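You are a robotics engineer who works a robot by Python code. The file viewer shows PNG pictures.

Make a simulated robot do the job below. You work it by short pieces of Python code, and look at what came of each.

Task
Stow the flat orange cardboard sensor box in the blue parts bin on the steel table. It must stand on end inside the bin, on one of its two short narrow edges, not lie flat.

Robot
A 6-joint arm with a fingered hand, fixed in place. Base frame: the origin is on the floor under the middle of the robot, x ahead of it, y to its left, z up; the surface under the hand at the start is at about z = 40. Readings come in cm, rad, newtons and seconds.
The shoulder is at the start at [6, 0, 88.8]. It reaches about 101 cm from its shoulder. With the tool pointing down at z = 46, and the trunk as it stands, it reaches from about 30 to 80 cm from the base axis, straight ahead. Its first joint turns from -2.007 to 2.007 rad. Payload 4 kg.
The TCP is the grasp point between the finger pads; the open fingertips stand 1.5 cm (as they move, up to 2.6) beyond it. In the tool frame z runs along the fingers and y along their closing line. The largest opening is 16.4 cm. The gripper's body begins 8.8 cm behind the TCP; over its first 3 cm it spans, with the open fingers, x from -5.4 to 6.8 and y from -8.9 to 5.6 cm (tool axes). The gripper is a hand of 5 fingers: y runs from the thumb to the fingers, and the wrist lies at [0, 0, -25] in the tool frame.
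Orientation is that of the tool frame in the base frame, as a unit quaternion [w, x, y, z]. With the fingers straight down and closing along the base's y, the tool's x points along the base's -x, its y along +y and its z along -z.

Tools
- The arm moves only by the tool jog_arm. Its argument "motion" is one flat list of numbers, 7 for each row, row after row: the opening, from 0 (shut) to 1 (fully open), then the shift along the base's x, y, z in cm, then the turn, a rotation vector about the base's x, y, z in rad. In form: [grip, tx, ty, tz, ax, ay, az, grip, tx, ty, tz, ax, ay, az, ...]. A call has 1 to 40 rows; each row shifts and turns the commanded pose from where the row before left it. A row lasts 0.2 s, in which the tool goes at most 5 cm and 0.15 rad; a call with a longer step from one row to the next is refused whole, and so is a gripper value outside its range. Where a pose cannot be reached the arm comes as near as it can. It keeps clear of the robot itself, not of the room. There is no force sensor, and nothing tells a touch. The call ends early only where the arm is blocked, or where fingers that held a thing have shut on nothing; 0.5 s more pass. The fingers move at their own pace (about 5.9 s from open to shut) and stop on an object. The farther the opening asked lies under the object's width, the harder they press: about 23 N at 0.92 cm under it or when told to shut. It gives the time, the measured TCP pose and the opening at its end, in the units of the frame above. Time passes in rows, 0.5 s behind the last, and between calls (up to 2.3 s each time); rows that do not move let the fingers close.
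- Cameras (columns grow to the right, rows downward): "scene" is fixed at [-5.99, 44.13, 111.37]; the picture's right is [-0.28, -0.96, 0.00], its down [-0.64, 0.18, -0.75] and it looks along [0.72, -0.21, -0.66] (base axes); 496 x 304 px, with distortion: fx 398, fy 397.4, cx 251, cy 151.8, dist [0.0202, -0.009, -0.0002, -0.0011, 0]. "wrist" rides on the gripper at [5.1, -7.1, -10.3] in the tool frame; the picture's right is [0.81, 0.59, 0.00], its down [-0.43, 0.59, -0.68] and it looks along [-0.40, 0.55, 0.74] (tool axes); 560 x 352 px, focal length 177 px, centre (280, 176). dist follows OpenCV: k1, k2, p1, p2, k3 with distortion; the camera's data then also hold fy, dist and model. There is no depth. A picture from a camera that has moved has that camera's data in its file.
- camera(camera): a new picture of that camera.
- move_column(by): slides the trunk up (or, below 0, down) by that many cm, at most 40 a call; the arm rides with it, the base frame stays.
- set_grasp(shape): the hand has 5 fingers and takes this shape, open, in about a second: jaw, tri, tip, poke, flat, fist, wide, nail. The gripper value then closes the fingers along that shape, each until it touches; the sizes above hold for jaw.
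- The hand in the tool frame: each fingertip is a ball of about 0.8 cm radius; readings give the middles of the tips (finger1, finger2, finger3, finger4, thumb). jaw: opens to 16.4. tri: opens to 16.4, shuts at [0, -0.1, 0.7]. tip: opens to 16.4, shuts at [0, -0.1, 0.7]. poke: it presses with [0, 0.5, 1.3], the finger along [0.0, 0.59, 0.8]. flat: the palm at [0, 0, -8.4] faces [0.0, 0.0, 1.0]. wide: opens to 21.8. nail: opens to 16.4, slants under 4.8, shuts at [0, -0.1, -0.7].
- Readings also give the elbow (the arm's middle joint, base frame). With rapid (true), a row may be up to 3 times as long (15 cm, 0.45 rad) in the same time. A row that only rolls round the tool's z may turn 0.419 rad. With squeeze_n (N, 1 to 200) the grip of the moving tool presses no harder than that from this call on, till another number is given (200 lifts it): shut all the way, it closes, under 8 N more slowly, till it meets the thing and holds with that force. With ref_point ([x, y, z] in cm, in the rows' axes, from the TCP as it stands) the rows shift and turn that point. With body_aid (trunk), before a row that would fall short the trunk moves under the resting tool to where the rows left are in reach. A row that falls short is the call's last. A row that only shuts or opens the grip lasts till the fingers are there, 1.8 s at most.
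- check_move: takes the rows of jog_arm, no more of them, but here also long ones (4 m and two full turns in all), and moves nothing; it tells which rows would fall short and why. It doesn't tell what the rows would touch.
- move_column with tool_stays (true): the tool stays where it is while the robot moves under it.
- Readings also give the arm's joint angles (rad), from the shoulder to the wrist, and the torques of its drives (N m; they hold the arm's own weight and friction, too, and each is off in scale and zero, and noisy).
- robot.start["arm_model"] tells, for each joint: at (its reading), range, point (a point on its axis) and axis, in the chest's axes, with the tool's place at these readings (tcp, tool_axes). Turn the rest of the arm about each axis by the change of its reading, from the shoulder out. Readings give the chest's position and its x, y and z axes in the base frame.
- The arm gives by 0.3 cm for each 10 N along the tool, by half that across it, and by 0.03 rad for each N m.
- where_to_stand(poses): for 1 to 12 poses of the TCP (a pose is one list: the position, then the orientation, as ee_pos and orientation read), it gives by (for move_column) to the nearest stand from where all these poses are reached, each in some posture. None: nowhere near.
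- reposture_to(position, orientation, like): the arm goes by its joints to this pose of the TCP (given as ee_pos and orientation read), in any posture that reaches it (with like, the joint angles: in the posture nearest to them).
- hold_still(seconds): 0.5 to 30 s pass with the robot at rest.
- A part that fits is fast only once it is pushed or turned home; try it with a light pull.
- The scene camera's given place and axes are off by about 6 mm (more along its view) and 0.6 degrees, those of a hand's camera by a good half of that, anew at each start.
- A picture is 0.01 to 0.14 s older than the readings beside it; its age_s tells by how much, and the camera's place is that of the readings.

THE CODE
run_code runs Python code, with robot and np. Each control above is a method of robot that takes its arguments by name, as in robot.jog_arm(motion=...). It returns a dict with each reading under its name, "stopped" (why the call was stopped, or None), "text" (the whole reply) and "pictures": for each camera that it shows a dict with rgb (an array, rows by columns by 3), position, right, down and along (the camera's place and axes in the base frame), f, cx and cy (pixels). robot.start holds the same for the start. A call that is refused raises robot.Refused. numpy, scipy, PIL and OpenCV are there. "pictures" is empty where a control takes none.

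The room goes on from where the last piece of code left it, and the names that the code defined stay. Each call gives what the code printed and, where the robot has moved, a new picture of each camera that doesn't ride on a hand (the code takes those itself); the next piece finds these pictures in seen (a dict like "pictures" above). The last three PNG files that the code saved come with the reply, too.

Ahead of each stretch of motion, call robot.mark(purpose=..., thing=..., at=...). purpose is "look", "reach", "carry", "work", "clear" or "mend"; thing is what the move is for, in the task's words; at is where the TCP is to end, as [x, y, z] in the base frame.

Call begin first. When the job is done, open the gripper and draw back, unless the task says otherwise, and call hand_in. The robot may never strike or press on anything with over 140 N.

Request:
begin()

```text
The code runs in /workdir/runs/start0.
t: 0.0
ee_pos: [46.23, 29.7, 70.15]
orientation: [-0.002, 0.0, 1.0, -0.001]
finger_gap: 16.4
shape: jaw
fingertips: [[8.48, -2.79, 0.62], [5.34, 7.32, 0.74], [-5.28, 7.41, 0.71], [-8.57, -2.8, 0.76], [0.02, -8.98, 0.66]]
joint angles: [-0.635, 0.405, 0.0, 1.906, 0.0, 0.831, -0.937]
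joint torques: [-0.54, -19.19, 0.33, -7.65, -0.04, -0.01, 0.09]
elbow: [19.99, 10.28, 119.58]
trunk travel left (down, up): [-41.6, 57.4]
chest position: [0.13, 0.09, 88.7]
chest axes: [[1.0, -0.0002, -0.0011], [0.0002, 1.0, -0.0019], [0.0011, 0.0019, 1.0]]
at 0 s; pictures: scene
```

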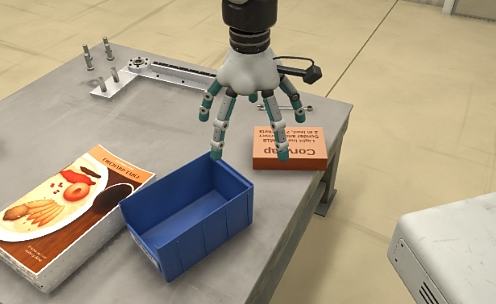

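```python
import numpy as np, cv2
from PIL import Image
print(robot.start.keys())
print(robot.start['text'])
print(robot.start['arm_model'])
s=robot.camera(camera='scene'); w=robot.camera(camera='wrist')
S0=s['pictures']['scene']; W0=w['pictures']['wrist']
for p in (S0,W0): print({k:v for k,v in p.items() if k!='rgb'})
def save(p,name,k=3,crop=None):
    a=p['rgb'] if isinstance(p,dict) else p
    if crop: a=a[crop[1]:crop[3],crop[0]:crop[2]]
    Image.fromarray(np.ascontiguousarray(a)).resize((a.shape[1]*k,a.shape[0]*k),Image.LANCZOS).save(name)
save(S0,'s.png');save(W0,'w.png')
```

```text
dict_keys(['stopped', 'text', 't', 'ee_pos', 'orientation', 'finger_gap', 'shape', 'fingertips', 'joint angles', 'joint torques', 'elbow', 'trunk travel left (down, up)', 'chest position', 'chest axes', 'pictures', 'arm_model'])
t: 0.0
ee_pos: [46.23, 29.7, 70.15]
orientation: [-0.002, 0.0, 1.0, -0.001]
finger_gap: 16.4
shape: jaw
fingertips: [[8.48, -2.79, 0.62], [5.34, 7.32, 0.74], [-5.28, 7.41, 0.71], [-8.57, -2.8, 0.76], [0.02, -8.98, 0.66]]
joint angles: [-0.635, 0.405, 0.0, 1.906, 0.0, 0.831, -0.937]
joint torques: [-0.54, -19.19, 0.33, -7.65, -0.04, -0.01, 0.09]
elbow: [19.99, 10.28, 119.58]
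trunk travel left (down, up): [-41.6, 57.4]
chest position: [0.13, 0.09, 88.7]
chest axes: [[1.0, -0.0002, -0.0011], [0.0002, 1.0, -0.0019], [0.0011, 0.0019, 1.0]]
{'at': [-0.6346, 0.40474, 0.0, 1.9059, 0.00087, 0.83043, -0.93637], 'range': [[-1.95477, 1.95477], [-0.31416, 2.70526], [0.0, 0.0], [0.03491, 2.56563], [-2.86234, 2.86234], [-1.41372, 1.41372], [-3.00197, 3.00197]], 'point': [[5.91, -0.15, -9.96], [5.9, -0.17, 0.04], [9.25, 2.28, 9.78], [19.94, 10.13, 30.97], [29.75, 17.37, 25.14], [46.12, 29.44, 6.65], [46.13, 29.46, -0.35]], 'axis': [[0.0011, 0.0019, -1.0], [-0.5929, 0.8053, 0.0009], [0.0, 0.0, 0.0], [-0.5929, 0.8053, 0.0009], [0.5954, 0.4392, -0.6728], [-0.5925, 0.8056, 0.0015], [0.0011, 0.0027, -1.0]], 'slides': [False, False, False, False, False, False, False], 'tcp': [46.15, 29.5, -18.35], 'tool_axes': [[-1.0, 0.0002, -0.0011], [0.0002, 1.0, 0.0027], [0.0011, 0.0027, -1.0]]}
{'position': array([ -5.99,  44.13, 111.37]), 'right': array([-0.2757, -0.9613,  0.    ]), 'down': array([-0.6384,  0.1831, -0.7477]), 'along': array([ 0.7187, -0.2061, -0.6641]), 'f': 398.0, 'cx': 251.0, 'cy': 151.8, 'fy': 397.4, 'dist': array([ 0.0202, -0.009 , -0.0002, -0.0011,  0.    ]), 'model': 'radial', 'age_s': 0.043}
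{'position': array([41.08, 22.69, 80.47]), 'right': array([-8.093e-01,  5.875e-01,  7.000e-04]), 'down': array([0.4335, 0.5963, 0.6757]), 'along': array([ 0.3966,  0.5471, -0.7372]), 'f': 177.0, 'cx': 280.0, 'cy': 176.0, 'age_s': 0.015}
at 0 s; pictures: s.png, w.png
```

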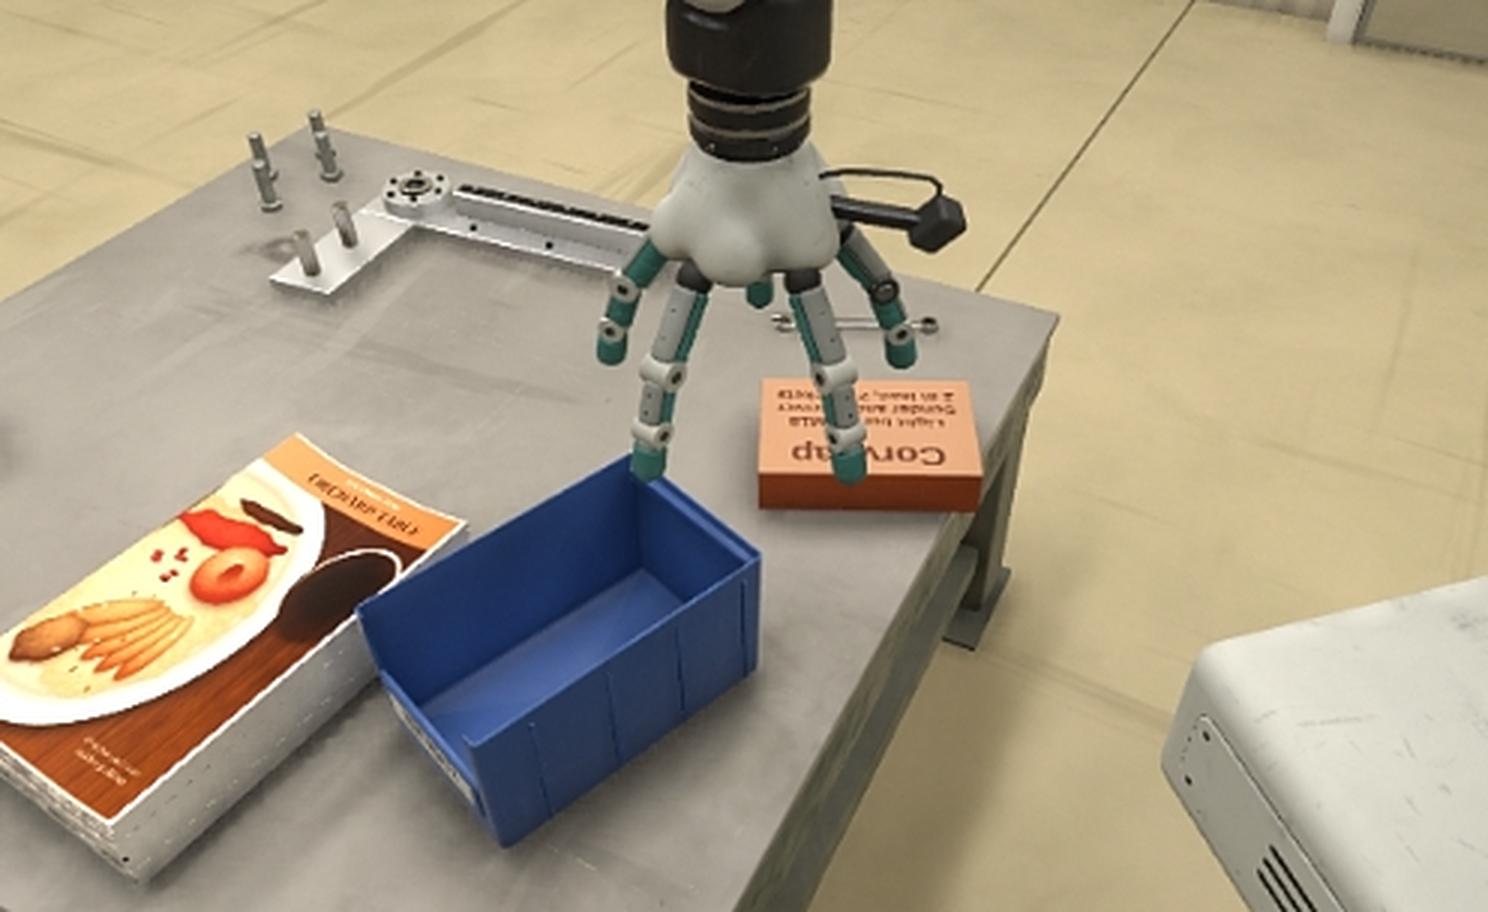

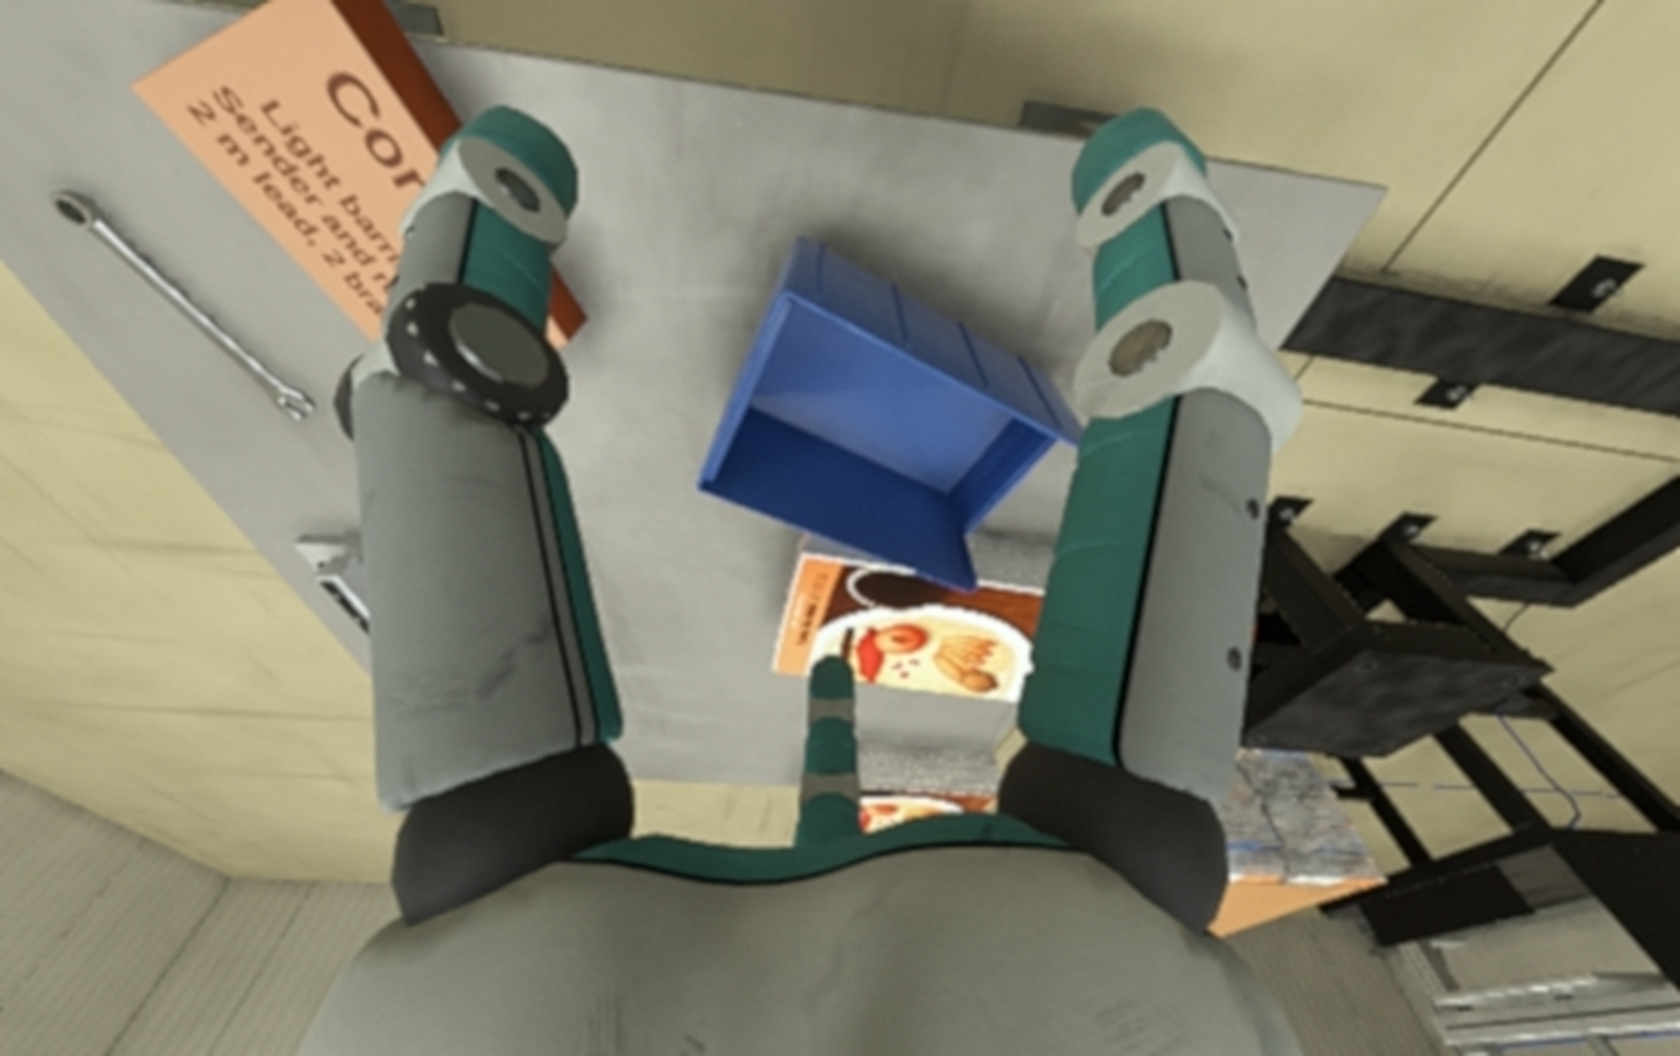

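```python
def ray(p,u,v):
    fy=p.get('fy',p['f'])
    if 'dist' in p:
        K=np.array([[p['f'],0,p['cx']],[0,fy,p['cy']],[0,0,1]])
        x,y=cv2.undistortPoints(np.array([[[u,v]]],float),K,np.array(p['dist']))[0,0]
    else: x,y=(u-p['cx'])/p['f'],(v-p['cy'])/fy
    d=x*np.array(p['right'])+y*np.array(p['down'])+np.array(p['along'])
    return np.array(p['position'],float),d/np.linalg.norm(d)
def onz(p,u,v,z):
    o,d=ray(p,u,v); return o+d*(z-o[2])/d[2]
def proj(p,P):
    P=np.atleast_2d(P)-np.array(p['position'])
    c=np.stack([P@np.array(p['right']),P@np.array(p['down']),P@np.array(p['along'])],1)
    fy=p.get('fy',p['f'])
    K=np.array([[p['f'],0,p['cx']],[0,fy,p['cy']],[0,0,1]])
    return cv2.projectPoints(c,np.zeros(3),np.zeros(3),K,np.array(p.get('dist',np.zeros(5)),float))[0][:,0]
def tri(obs):
    A=np.zeros((3,3));b=np.zeros(3);R=[]
    for p,u,v in obs:
        o,d=ray(p,u,v);M=np.eye(3)-np.outer(d,d);A+=M;b+=M@o;R.append((o,M))
    X=np.linalg.solve(A,b)
    return X.round(2),[round(float(np.linalg.norm(M@(X-o))),2) for o,M in R]
def zoom(p,name,crop,k=8,pts=None,lines=None):
    a=p['rgb'][crop[1]:crop[3],crop[0]:crop[2]]
    im=np.array(Image.fromarray(np.ascontiguousarray(a)).resize((a.shape[1]*k,a.shape[0]*k),Image.BICUBIC))
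    f=lambda u,v:(int(round((u-crop[0]+.5)*k)),int(round((v-crop[1]+.5)*k)))
    for u in range((crop[0]//10+1)*10,crop[2],10):
        x=f(u,0)[0];cv2.line(im,(x,0),(x,8),(255,255,0),1);cv2.putText(im,str(u),(x-12,20),0,.4,(255,0,0),1)
    for v in range((crop[1]//10+1)*10,crop[3],10):
        y=f(0,v)[1];cv2.line(im,(0,y),(8,y),(255,255,0),1);cv2.putText(im,str(v),(10,y+4),0,.4,(255,0,0),1)
    if pts is not None:
        for u,v in proj(p,np.array(pts,float)): cv2.circle(im,f(u,v),3,(0,255,0),-1)
    if lines is not None:
        for a_,b_ in lines:
            q=proj(p,np.array([a_,b_],float));cv2.line(im,f(*q[0]),f(*q[1]),(0,255,0),1,cv2.LINE_AA)
    Image.fromarray(im).save(name)
zoom(S0,'a.png',(235,90,365,190),10)
zoom(S0,'b.png',(105,140,270,295),8)
zoom(W0,'c.png',(220,65,380,210),8)
```

```text
at 0 s; pictures: a.png, b.png, c.png
```

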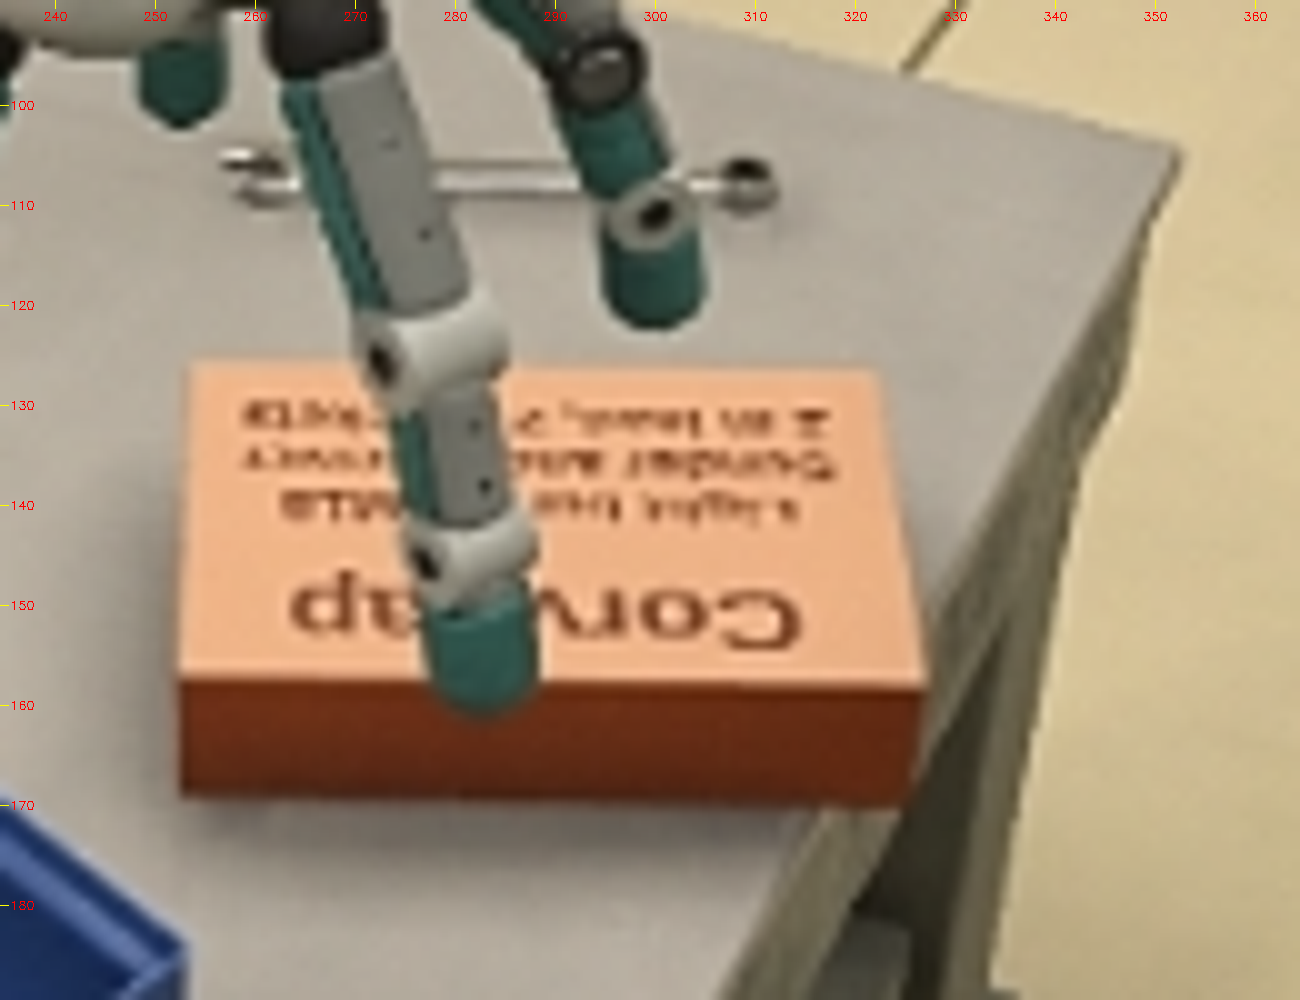

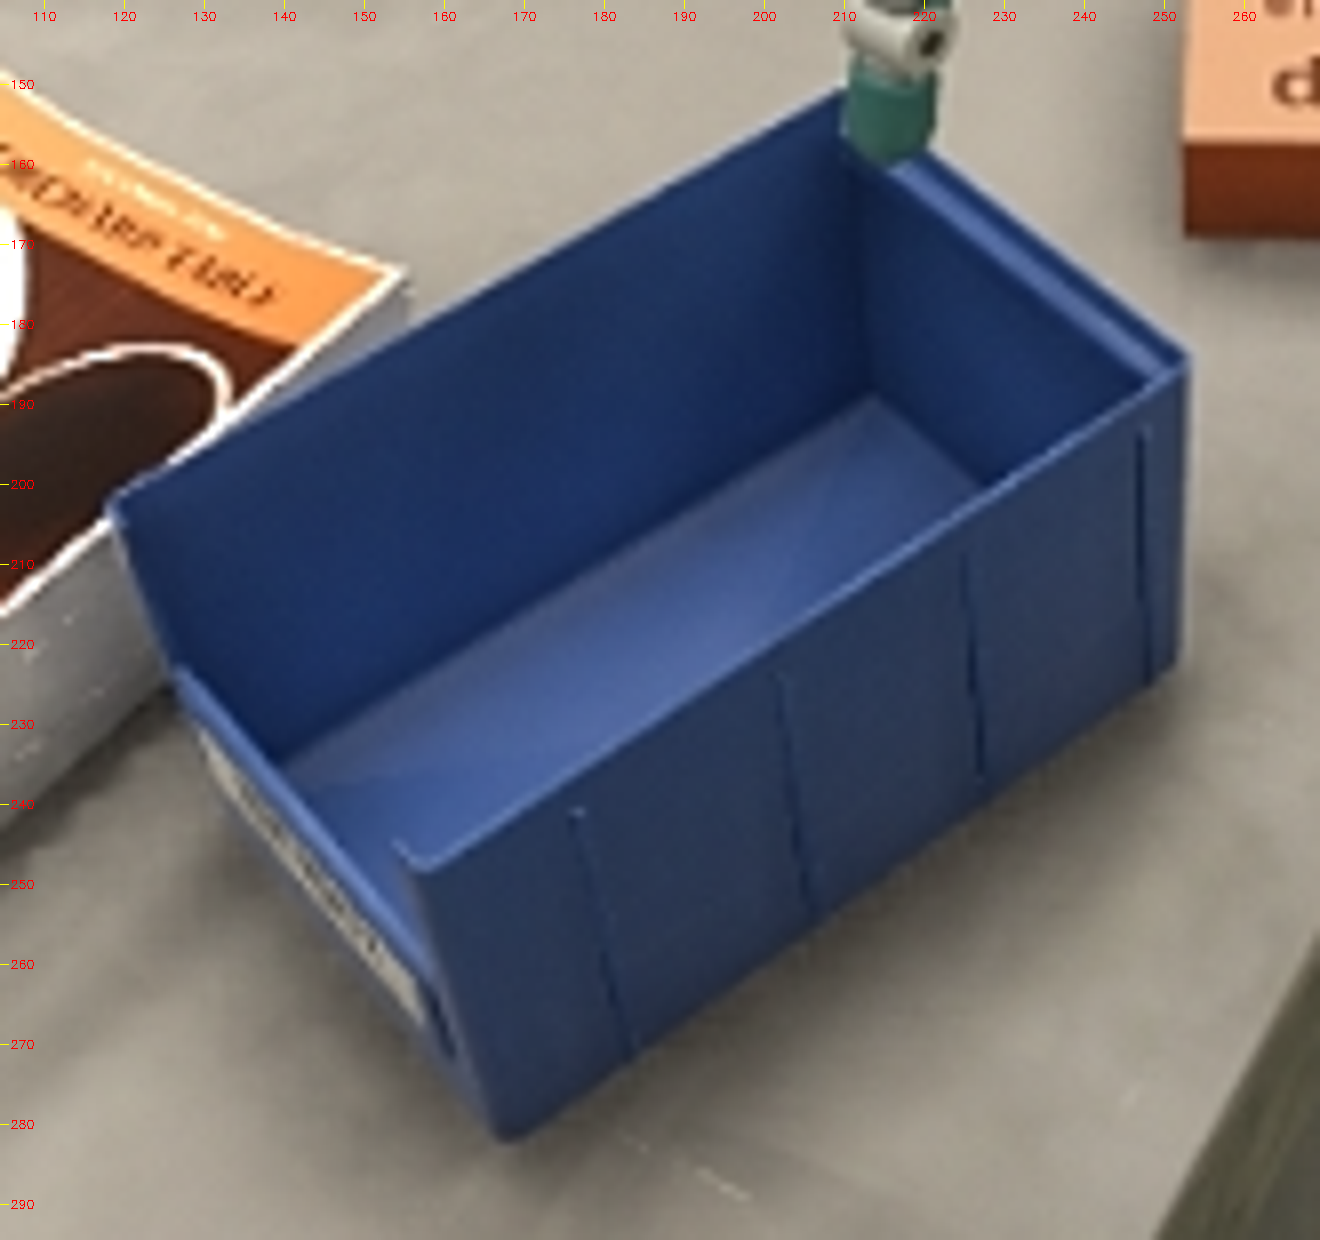

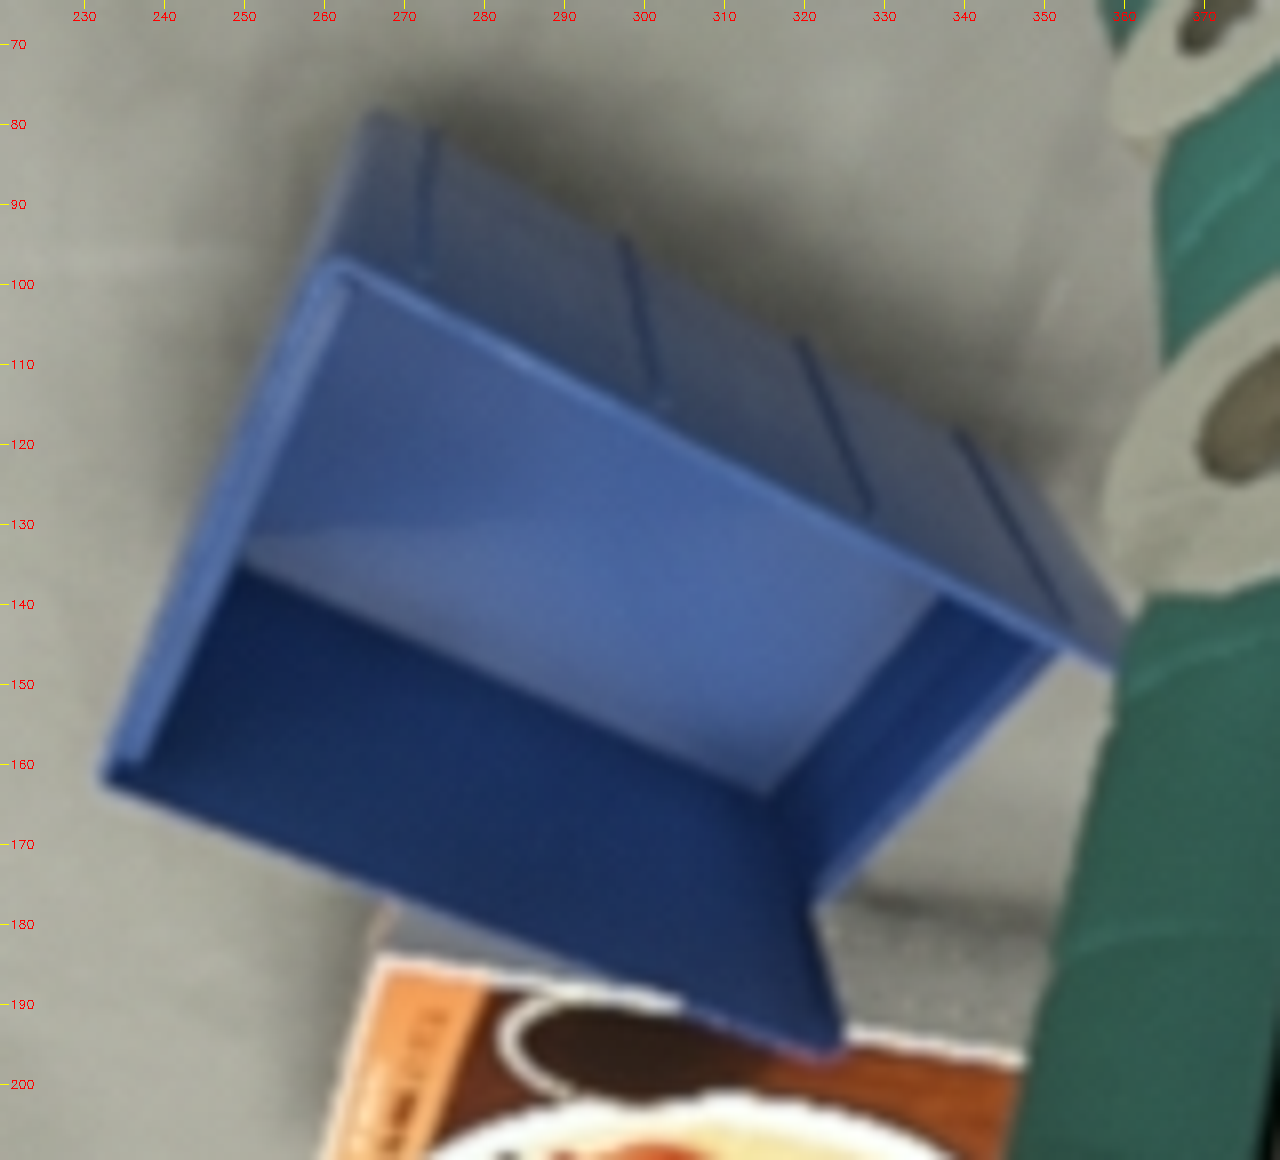

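```python
zoom(W0,'c.png',(0,0,210,150),6)
print('bin rim near-back',tri([(S0,253,184),(W0,260,96.5)]))
print('bin rim far-back',tri([(S0,211,150),(W0,232,162.5)]))
print('bin rim far-front',tri([(S0,118,202),(W0,325,197)]))
print('bin bottom near-back',tri([(S0,251.5,222.5),(W0,266,78)]))
print('bin floor far-back',tri([(S0,213.5,189),(W0,249,134.5)]))
print('bin front lip far',tri([(S0,126.5,223),(W0,321,178)]))
print('box top far right',tri([(S0,322,126.5),(W0,44,28.5)]))
print('box bottom near left',tri([(S0,252.6,169),(W0,195,106.5)]))
print('box top near left',tri([(S0,252.4,157.2),(W0,189,113.5)]))
print('wrench ring',tri([(S0,309,107.5),(W0,24,69)]))
for z in (43.5,44,44.5):
  P=np.array([onz(S0,*q,z) for q in [(253.3,125.4),(322,126.5),(327.2,158.3),(252.4,157.2)]]);print(z,P.round(1).tolist(),np.linalg.norm(P-np.roll(P,-1,0),axis=1))
print([onz(S0,*q,40).round(1) for q in [(252.6,169),(325,170.3)]])
print('table',[onz(S0,*q,40).round(1) for q in [(352.8,104.5),(316.5,170.5),(306,189.5),(248.5,294.5),(107,42)]])
print('table W',[onz(W0,*q,40).round(1) for q in [(147,13),(340,42),(462,62)]])
print('bin',[onz(S0,*q,40).round(1) for q in [(251.5,222.5),(167.5,282.5)]])
```

```text
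bin rim near-back (array([48.91, 28.26, 51.9 ]), [0.33, 0.33])
bin rim far-back (array([61.15, 34.46, 52.67]), [0.42, 0.42])
bin rim far-front (array([51.09, 54.93, 52.53]), [0.33, 0.33])
bin bottom near-back (array([49.  , 28.65, 39.3 ]), [0.42, 0.42])
bin floor far-back (array([59.15, 35.19, 42.29]), [0.62, 0.62])
bin front lip far (array([50.81, 54.64, 46.27]), [0.38, 0.38])
box top far right (array([74.62,  0.29, 41.34]), [0.32, 0.32])
box bottom near left (array([65.81, 23.57, 39.42]), [0.53, 0.53])
box top near left (array([65.33, 23.68, 43.99]), [0.44, 0.44])
wrench ring (array([94.18, -4.57, 33.79]), [0.26, 0.26])
43.5 [[77.9, 19.4, 43.5], [72.2, 1.3, 43.5], [59.8, 5.3, 43.5], [65.4, 23.3, 43.5]] [19.00473156 13.02845089 18.8624127  13.11209564]
44 [[77.3, 19.6, 44.0], [71.6, 1.6, 44.0], [59.3, 5.6, 44.0], [64.9, 23.4, 44.0]] [18.86472322 12.93246996 18.72345283 13.0154985 ]
44.5 [[76.7, 19.8, 44.5], [71.0, 1.9, 44.5], [58.8, 5.9, 44.5], [64.3, 23.6, 44.5]] [18.72471488 12.83648904 18.58449296 12.91890136]
[array([64.7, 23.4, 40. ]), array([59.1,  5.7, 40. ])]
table [array([ 83.9, -14.6,  40. ]), array([59.7,  7.8, 40. ]), array([54.2, 12.9, 40. ]), array([31.7, 33.8, 40. ]), array([148.7,  58.1,  40. ])]
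table W [array([59.1,  9.5, 40. ]), array([34.4, 32.2, 40. ]), array([16.4, 49.2, 40. ])]
bin [array([48.2, 28.5, 40. ]), array([38.5, 48.4, 40. ])]
at 0 s; pictures: c.png
```

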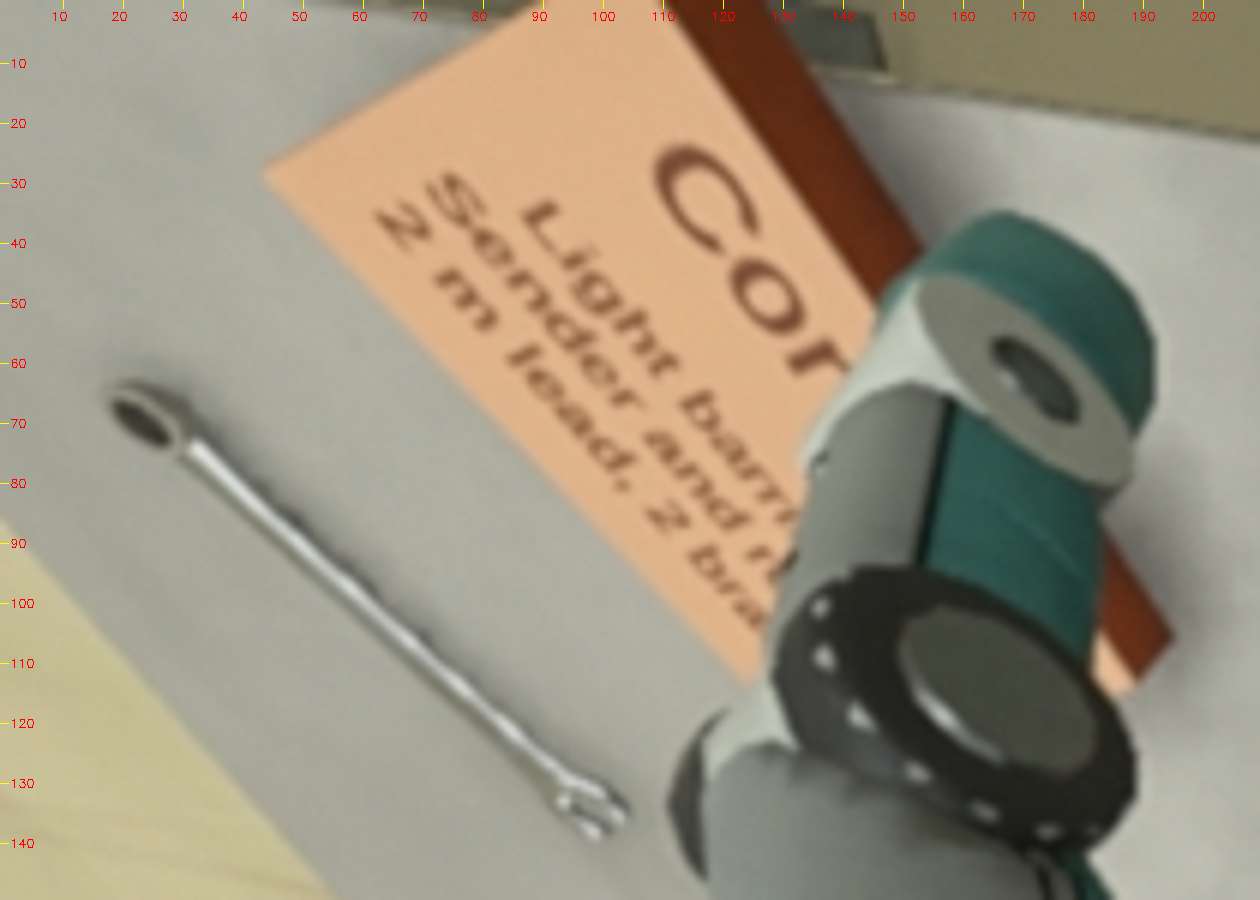

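```python
from scipy.spatial.transform import Rotation as Rot
from scipy.optimize import least_squares
def Rq(q): return Rot.from_quat([q[1],q[2],q[3],q[0]]).as_matrix()
def qR(R):
    q=Rot.from_matrix(R).as_quat(); return [q[3],q[0],q[1],q[2]]
def tips(r): return np.array(r['ee_pos'])+np.array(r['fingertips'])@Rq(r['orientation']).T
r0=robot.start
print(proj(S0,tips(r0)).round(1)); print(proj(W0,tips(r0)).round(1))
zoom(S0,'a.png',(185,50,330,170),9,pts=tips(r0))
zoom(W0,'b.png',(0,0,560,352),3,pts=tips(r0))
zoom(S0,'c.png',(330,170,496,304),7)
for z in (30,60,75):
    print(z,[onz(S0,*q,z).round(1) for q in [(402,217),(495,193),(470,303)]])
AM=r0['arm_model']
def fk(q,dz=0,allpts=False):
    T=np.eye(4);pts=[]
    for i in range(7):
        a=np.array(AM['axis'][i]);p=np.array(AM['point'][i])
        pts.append(T[:3,:3]@p+T[:3,3])
        if np.linalg.norm(a)<.5: continue
        R=Rot.from_rotvec(a/np.linalg.norm(a)*(q[i]-AM['at'][i])).as_matrix()
        M=np.eye(4);M[:3,:3]=R;M[:3,3]=p-R@p;T=T@M
    C=np.array(r0['chest axes']).T;c=np.array(r0['chest position'])+[0,0,dz]
    P=C@(T[:3,:3]@np.array(AM['tcp'])+T[:3,3])+c
    R=C@T[:3,:3]@np.array(AM['tool_axes']).T
    if allpts: return P,R,np.array(pts)@C.T+c
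    return P,R
idx=[0,1,3,4,5,6]
def ik(P,R,dz,q0):
    def f(x):
        q=np.zeros(7);q[idx]=x;p,r=fk(q,dz)
        return np.r_[p-P,30*Rot.from_matrix(r@R.T).as_rotvec()]
    s=least_squares(f,np.array(q0)[idx]);q=np.zeros(7);q[idx]=s.x
    return q,np.linalg.norm(s.fun)
print(fk(r0['joint angles']))
```

```text
[[279.5 152.9]
 [212.5 152.7]
 [199.7 114.6]
 [250.   96. ]
 [297.  116. ]]
[[381.4  52.5]
 [375.3 187. ]
 [280.2 225.5]
 [184.1 186.6]
 [175.9  51.4]]
30 [array([ 46.7, -11.8,  30. ]), array([ 47.2, -40.8,  30. ]), array([ 22. , -12.9,  30. ])]
60 [array([27.3,  8.8, 60. ]), array([27.6, -9.5, 60. ]), array([11.7,  8.2, 60. ])]
75 [array([17.6, 19.2, 75. ]), array([17.8,  6.2, 75. ]), array([ 6.5, 18.7, 75. ])]
(array([46.24406792, 29.53484102, 70.22695291]), array([[-1.00000044e+00, -1.21384630e-03, -3.67793348e-04],
       [-1.21880525e-03,  1.00000471e+00, -2.68952173e-04],
       [ 3.67959381e-04, -2.68504318e-04, -1.00000656e+00]]))
at 0 s; pictures: a.png, b.png, c.png
```

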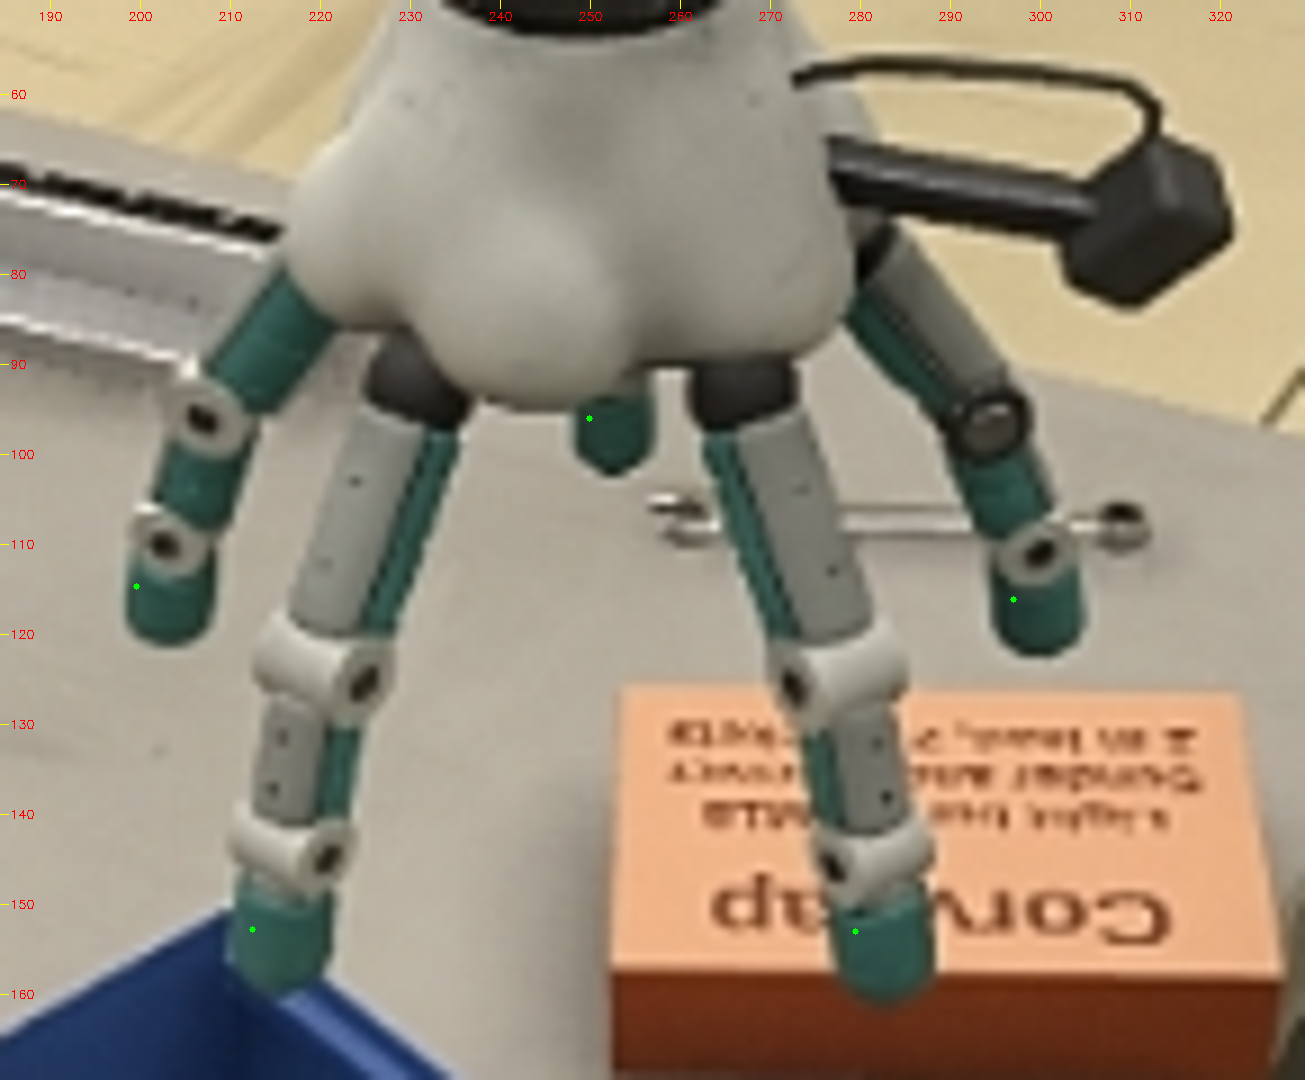

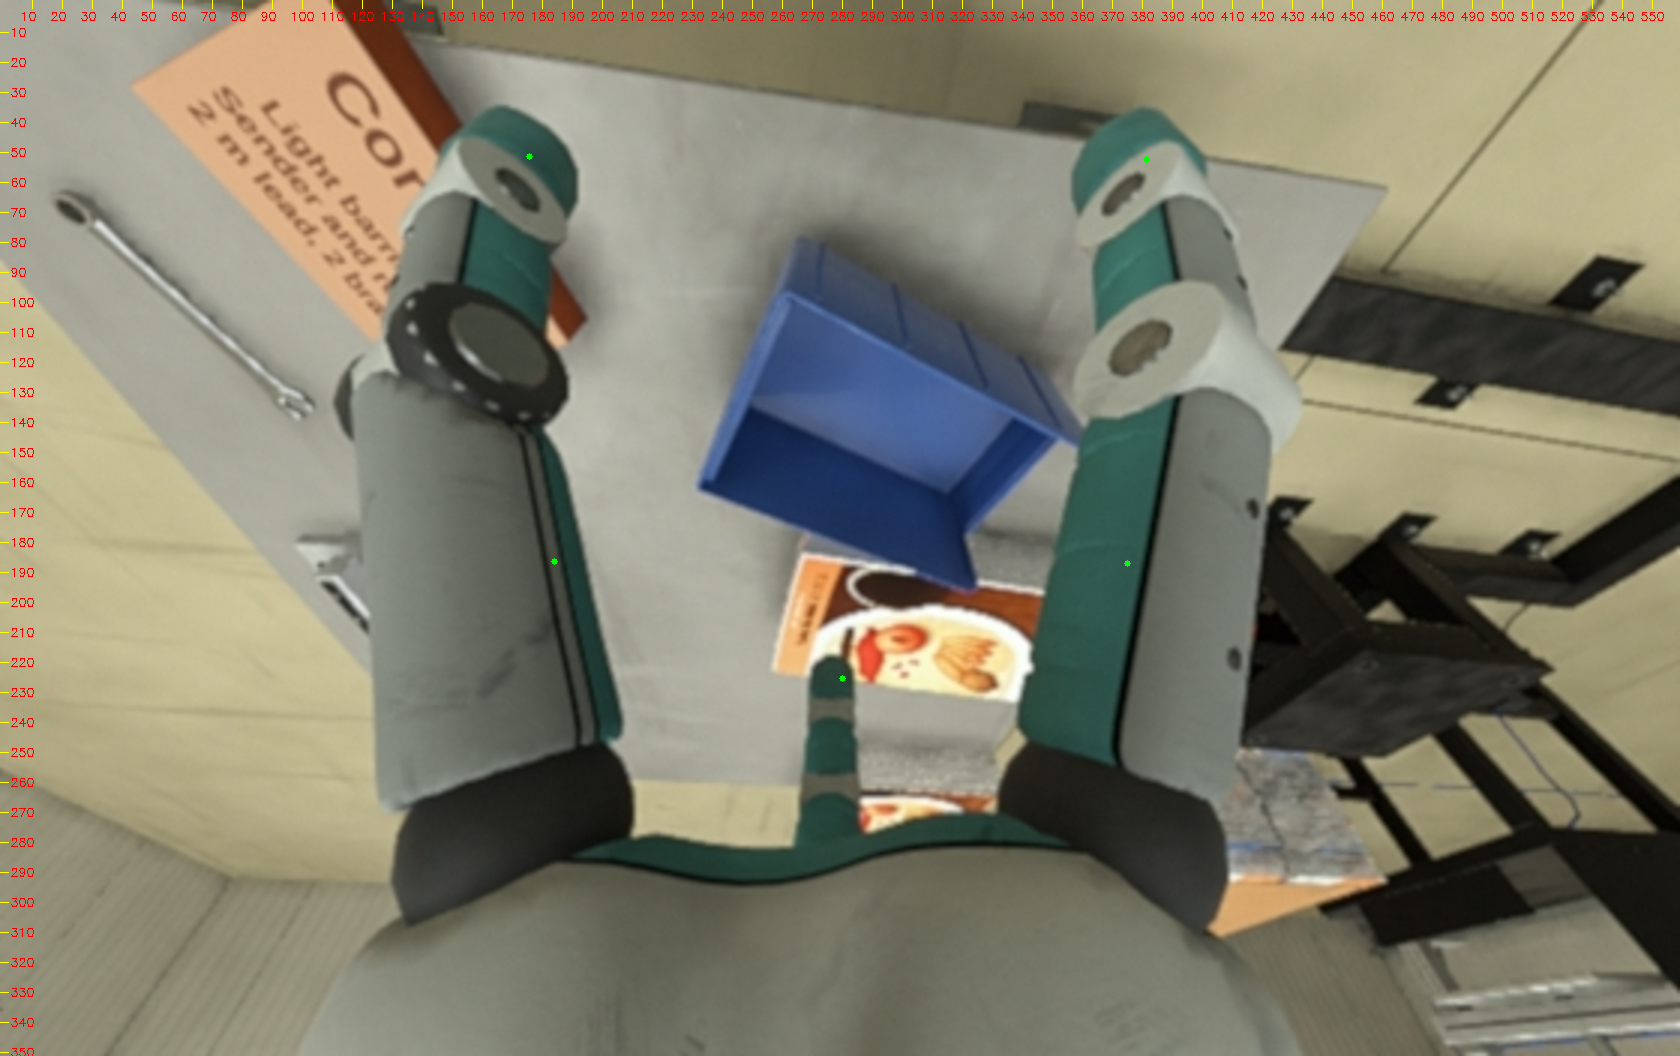

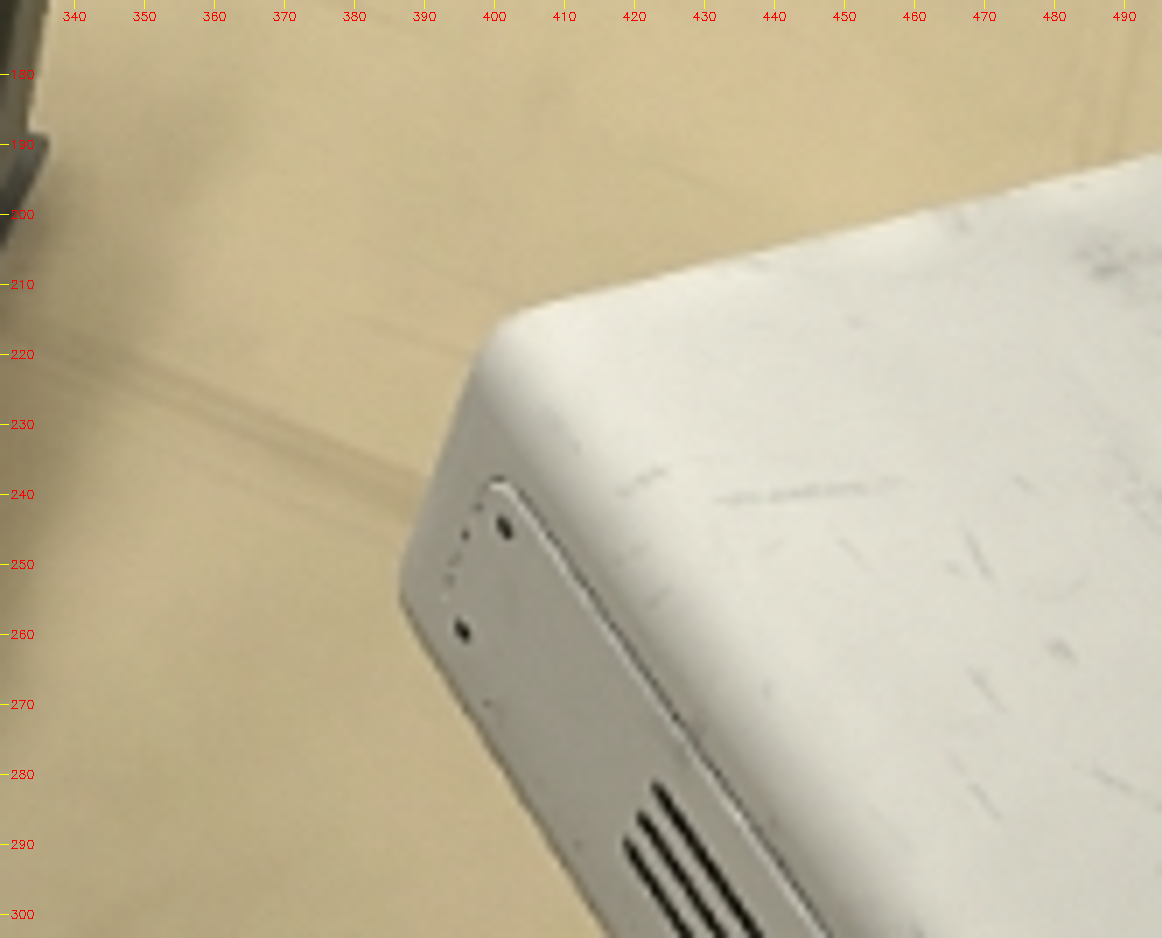

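```python
def corr(p,c):
    # c: shift (cam axes, cm), rotvec (cam axes)
    A=np.stack([p['right'],p['down'],p['along']],1)
    B=A@Rot.from_rotvec(c[3:]).as_matrix()
    q=dict(p);q['position']=np.array(p['position'])+A@c[:3];q['right'],q['down'],q['along']=B.T
    return q
def cub(b,z0,sl,sw,sh):
    L=np.array([np.cos(b[2]),np.sin(b[2]),0]);W=np.array([np.sin(b[2]),-np.cos(b[2]),0])
    return np.array([b[0],b[1],z0])+L*sl*b[3]/2+W*sw*b[4]/2+np.array([0,0,sh*b[5]])
def dline(p,A,B,uv):
    # pixel distance of uv to 3D line
    o,d=ray(p,*uv);n=np.cross(A-o,B-o);n/=np.linalg.norm(n);return (n@d)*p['f']
T0=tips(r0)
def res0(x):
    cs,cw,z0,b,n,e=x[:6],x[6:12],x[12],x[13:19],x[19:25],x[25:27]
    S,W=corr(S0,cs),corr(W0,cw);r=[]
    r+=list(cs/np.array([.5,.5,.8,.008,.008,.008]));r+=list(cw/np.array([.3,.3,.4,.005,.005,.005]));r.append((z0-40)/.4)
    def o(p,P,uv,s=.7): r.extend((proj(p,P)[0]-uv)/s)
    for i,uv in enumerate([(282.7,154.7),(215.6,154.2),(203.2,116.3),(252.6,97.5),(299.8,117.2)]): o(S,T0[i],uv,1)
    o(W,T0[2],(276.5,225.5),1.5)
    for k,uv in [((1,1,1),(253.3,125.4)),((-1,1,1),(322,126.5)),((-1,-1,1),(327.2,158.3)),((1,-1,1),(252.4,157.2)),((1,-1,0),(252.6,169)),((-1,-1,0),(325,170.3))]: o(S,cub(b,z0,*k),uv,.5)
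    for k,uv in [((-1,1,1),(43.5,28.3)),((1,-1,0),(195.3,106)),((1,-1,1),(189.5,114))]: o(W,cub(b,z0,*k),uv)
    for k1,k2,uv in [((-1,1,1),(1,1,1),(123,113)),((-1,1,1),(-1,-1,1),(88,0.5)),((-1,-1,1),(1,-1,1),(110,0.5)),((-1,-1,1),(1,-1,1),(146,49)),((-1,-1,0),(1,-1,0),(153,40)),((-1,-1,0),(1,-1,0),(127.5,0.5))]:
        r.append(dline(W,cub(b,z0,*k1),cub(b,z0,*k2),uv)/.5)
    for k,uv in [((-1,-1,1),(253.5,184)),((1,1,1),(117.5,202)),((1,-1,1),(157,248.5)),((-1,-1,0),(252,222.5)),((1,-1,0),(167.5,283))]: o(S,cub(n,z0,*k),uv,1)
    for k,uv in [((-1,-1,1),(260,96)),((-1,1,1),(231.5,162.5)),((1,1,1),(324.5,197.5)),((-1,-1,0),(266,77.5))]: o(W,cub(n,z0,*k),uv,1)
    N=np.array([np.cos(e[0]),np.sin(e[0]),0]);A=N*e[1]+[0,0,z0];B=A+np.array([-N[1],N[0],0])*10
    for uv in [(352.8,104.5),(316.5,170.5),(306,189.5),(248.5,294.5)]: r.append(dline(S,A,B,uv)/.7)
    for uv in [(150,13.8),(209,23),(462,62)]: r.append(dline(W,A,B,uv)/.7)
    return np.array(r)
x0=np.r_[np.zeros(12),40,68.3,12.6,1.27,18.8,13,4.2,50,41.5,2.03,22.5,13,12.5,.82,46]
s=least_squares(res0,x0);X=s.x
np.set_printoptions(suppress=True,precision=3,linewidth=150)
sd=np.sqrt(np.diag(np.linalg.inv(s.jac.T@s.jac)))
for nm,sl in [('cs',slice(0,6)),('cw',slice(6,12)),('z0',slice(12,13)),('box',slice(13,19)),('bin',slice(19,25)),('edge',slice(25,27))]: print(nm,X[sl],sd[sl])
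print(s.fun.round(1))
```

```text
cs [-0.219 -0.184 -0.247  0.001 -0.004  0.001] [0.287 0.282 0.464 0.004 0.004 0.004]
cw [ 0.289  0.012 -0.057  0.004  0.001 -0.001] [0.156 0.156 0.224 0.004 0.004 0.004]
z0 [40.117] [0.3]
box [68.592 13.15   1.265 18.77  13.005  4.094] [0.335 0.214 0.006 0.162 0.181 0.13 ]
bin [50.046 42.093  2.031 22.929 14.398 12.128] [0.228 0.162 0.007 0.209 0.235 0.253]
edge [ 0.825 46.938] [0.005 0.2  ]
[-0.4 -0.4 -0.3  0.1 -0.6  0.1  1.   0.  -0.1  0.8  0.2 -0.3  0.3 -0.1 -0.3  0.2  0.  -0.4 -0.1  0.2 -0.   0.1  0.3  0.6  0.3  0.5  0.2 -0.3  0.1
  0.   0.3 -0.2 -0.  -0.6 -0.3  0.5 -0.2 -0.3  0.2  1.   0.1 -0.5 -0.7  0.4 -0.3  0.8 -1.7  0.3  0.2 -0.5  0.4  0.   0.3  0.2 -0.7  1.  -1.  -0.5
  1.1  0.5  0.9  0.5  0.  -0.8 -0.2 -0.7 -1.  -0.  -0.1 -0.  -0.2  0.1  0.2  0.2]
at 0 s; pictures: none, as the robot has not moved
```

```python
CS,CW,Z0,BOX,BIN,EDGE=X[:6],X[6:12],X[12],X[13:19].copy(),X[19:25].copy(),X[25:27].copy()
Z=np.array([0,0,1.])
def az(a): return np.array([np.cos(a),np.sin(a),0])
def Ryz(y,z): return np.stack([np.cross(y,z),y,z],1)
def Rdown(a): return Ryz(az(a),-Z)
N=az(EDGE[0]);E=az(EDGE[0]+np.pi/2)
c0=np.r_[BOX[:2],0];print('s0',c0@E,'d0',c0@N-EDGE[1])
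for dz in (0,-10,-20,-30):
    print('dz',dz,'top',ik(np.r_[BOX[:2],43.3],Rdown(BOX[2]-np.pi/2),dz,[0,1,0,1.2,0,.8,0]),'bin',ik(np.r_[BIN[:2],57],Rdown(BIN[2]-np.pi/2),dz,[-.7,.5,0,1.5,0,.8,0])[0],ik(np.r_[BIN[:2],72],Rdown(BIN[2]-np.pi/2),dz,[-.7,.5,0,1.5,0,.8,0])[0])
    for psi in (.7,.825,.95):
      for s_ in (-42,-37):
        P=N*EDGE[1]+E*s_-az(psi)*3.7+Z*42.1
        q,e=ik(P,Ryz(Z,az(psi)),dz,[.3,1.2,0,1.6,-2,1.3,0])
        print('   ',psi,s_,P,q,round(e,2))
```

```text
s0 -41.44161124164899 d0 9.279827791266435
dz 0 top (array([-0.208,  1.242,  0.   ,  1.189, -0.   ,  0.71 ,  0.515]), np.float64(2.1659328058296736e-14)) bin [-0.764  0.886  0.     1.477 -0.     0.779  0.304] [-0.764  0.646  0.     1.468  0.     1.028  0.304]
    0.7 -42 [59.873  3.573 42.1  ] [ 0.344  1.632  0.     1.558 -1.045 -1.595 -0.042] 0.0
    0.7 -37 [56.202  6.967 42.1  ] [ 0.284  1.633  0.     1.669 -0.99  -1.659 -0.134] 0.0
    0.825 -42 [60.192  3.239 42.1  ] [ 0.384  1.641  0.     1.469 -1.21  -1.559  0.03 ] 0.0
    0.825 -37 [56.521  6.633 42.1  ] [ 0.335  1.631  0.     1.594 -1.161 -1.604 -0.076] 0.0
    0.95 -42 [60.551  2.947 42.1  ] [ 0.409  1.658  0.     1.362 -1.36  -1.545  0.119] 0.0
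    0.95 -37 [56.879  6.341 42.1  ] [ 0.366  1.636  0.     1.504 -1.316 -1.57   0.001] 0.0
dz -10 top (array([-0.208,  1.027,  0.   ,  1.313, -0.   ,  0.801,  0.515]), np.float64(5.507131542474763e-14)) bin [-0.764  0.715  0.     1.489  0.     0.937  0.304] [-0.764  0.543  0.     1.37   0.     1.228  0.304]
    0.7 -42 [59.873  3.573 42.1  ] [ 0.344  1.349  0.     1.849 -1.045 -1.599 -0.049] 0.0
    0.7 -37 [56.202  6.967 42.1  ] [ 0.284  1.351  0.     1.959 -0.991 -1.664 -0.141] 0.0
    0.825 -42 [60.192  3.239 42.1  ] [ 0.384  1.356  0.     1.762 -1.21  -1.562  0.022] 0.0
    0.825 -37 [56.521  6.633 42.1  ] [ 0.335  1.348  0.     1.884 -1.161 -1.607 -0.083] 0.0
    0.95 -42 [60.551  2.947 42.1  ] [ 0.409  1.372  0.     1.662 -1.36  -1.548  0.105] 0.0
    0.95 -37 [56.879  6.341 42.1  ] [ 0.366  1.353  0.     1.796 -1.316 -1.572 -0.007] 0.0
dz -20 top (array([-0.208,  0.85 ,  0.   ,  1.355,  0.   ,  0.937,  0.515]), np.float64(1.2649063857210493e-14)) bin [-0.764  0.588  0.     1.429  0.     1.125  0.304] [-0.764  0.501  0.     1.186  0.     1.455  0.304]
    0.7 -42 [59.873  3.573 42.1  ] [ 0.344  1.062  0.     2.072 -1.044 -1.567  0.006] 0.0
    0.7 -37 [56.202  6.967 42.1  ] [ 0.284  1.056  0.     2.189 -0.986 -1.628 -0.086] 0.0
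    0.825 -42 [60.192  3.239 42.1  ] [ 0.384  1.075  0.     1.983 -1.211 -1.541  0.078] 0.0
    0.825 -37 [56.521  6.633 42.1  ] [ 0.335  1.059  0.     2.109 -1.16  -1.581 -0.024] 0.0
    0.95 -42 [60.551  2.947 42.1  ] [ 0.409  1.097  0.     1.882 -1.361 -1.537  0.159] 0.0
    0.95 -37 [56.879  6.341 42.1  ] [ 0.366  1.07   0.     2.018 -1.316 -1.557  0.052] 0.0
dz -30 top (array([-0.208,  0.713,  0.   ,  1.32 ,  0.   ,  1.108,  0.515]), np.float64(2.0016159952643165e-14)) bin [-0.764  0.514  0.     1.29   0.     1.338  0.304] [-0.764  0.545  0.     0.87   0.     1.727  0.304]
    0.7 -42 [59.873  3.573 42.1  ] [ 0.344  0.763  0.     2.234 -1.049 -1.498  0.126] 0.0
    0.7 -37 [56.202  6.967 42.1  ] [ 0.284  0.734  0.     2.36  -0.984 -1.544  0.04 ] 0.0
    0.825 -42 [60.192  3.239 42.1  ] [ 0.384  0.79   0.     2.139 -1.217 -1.496  0.199] 0.0
    0.825 -37 [56.521  6.633 42.1  ] [ 0.335  0.753  0.     2.273 -1.162 -1.525  0.106] 0.0
    0.95 -42 [60.551  2.947 42.1  ] [ 0.409  0.824  0.     2.035 -1.367 -1.512  0.277] 0.0
    0.95 -37 [56.879  6.341 42.1  ] [ 0.366  0.779  0.     2.176 -1.32  -1.524  0.181] 0.0
at 0 s; pictures: none, as the robot has not moved
```

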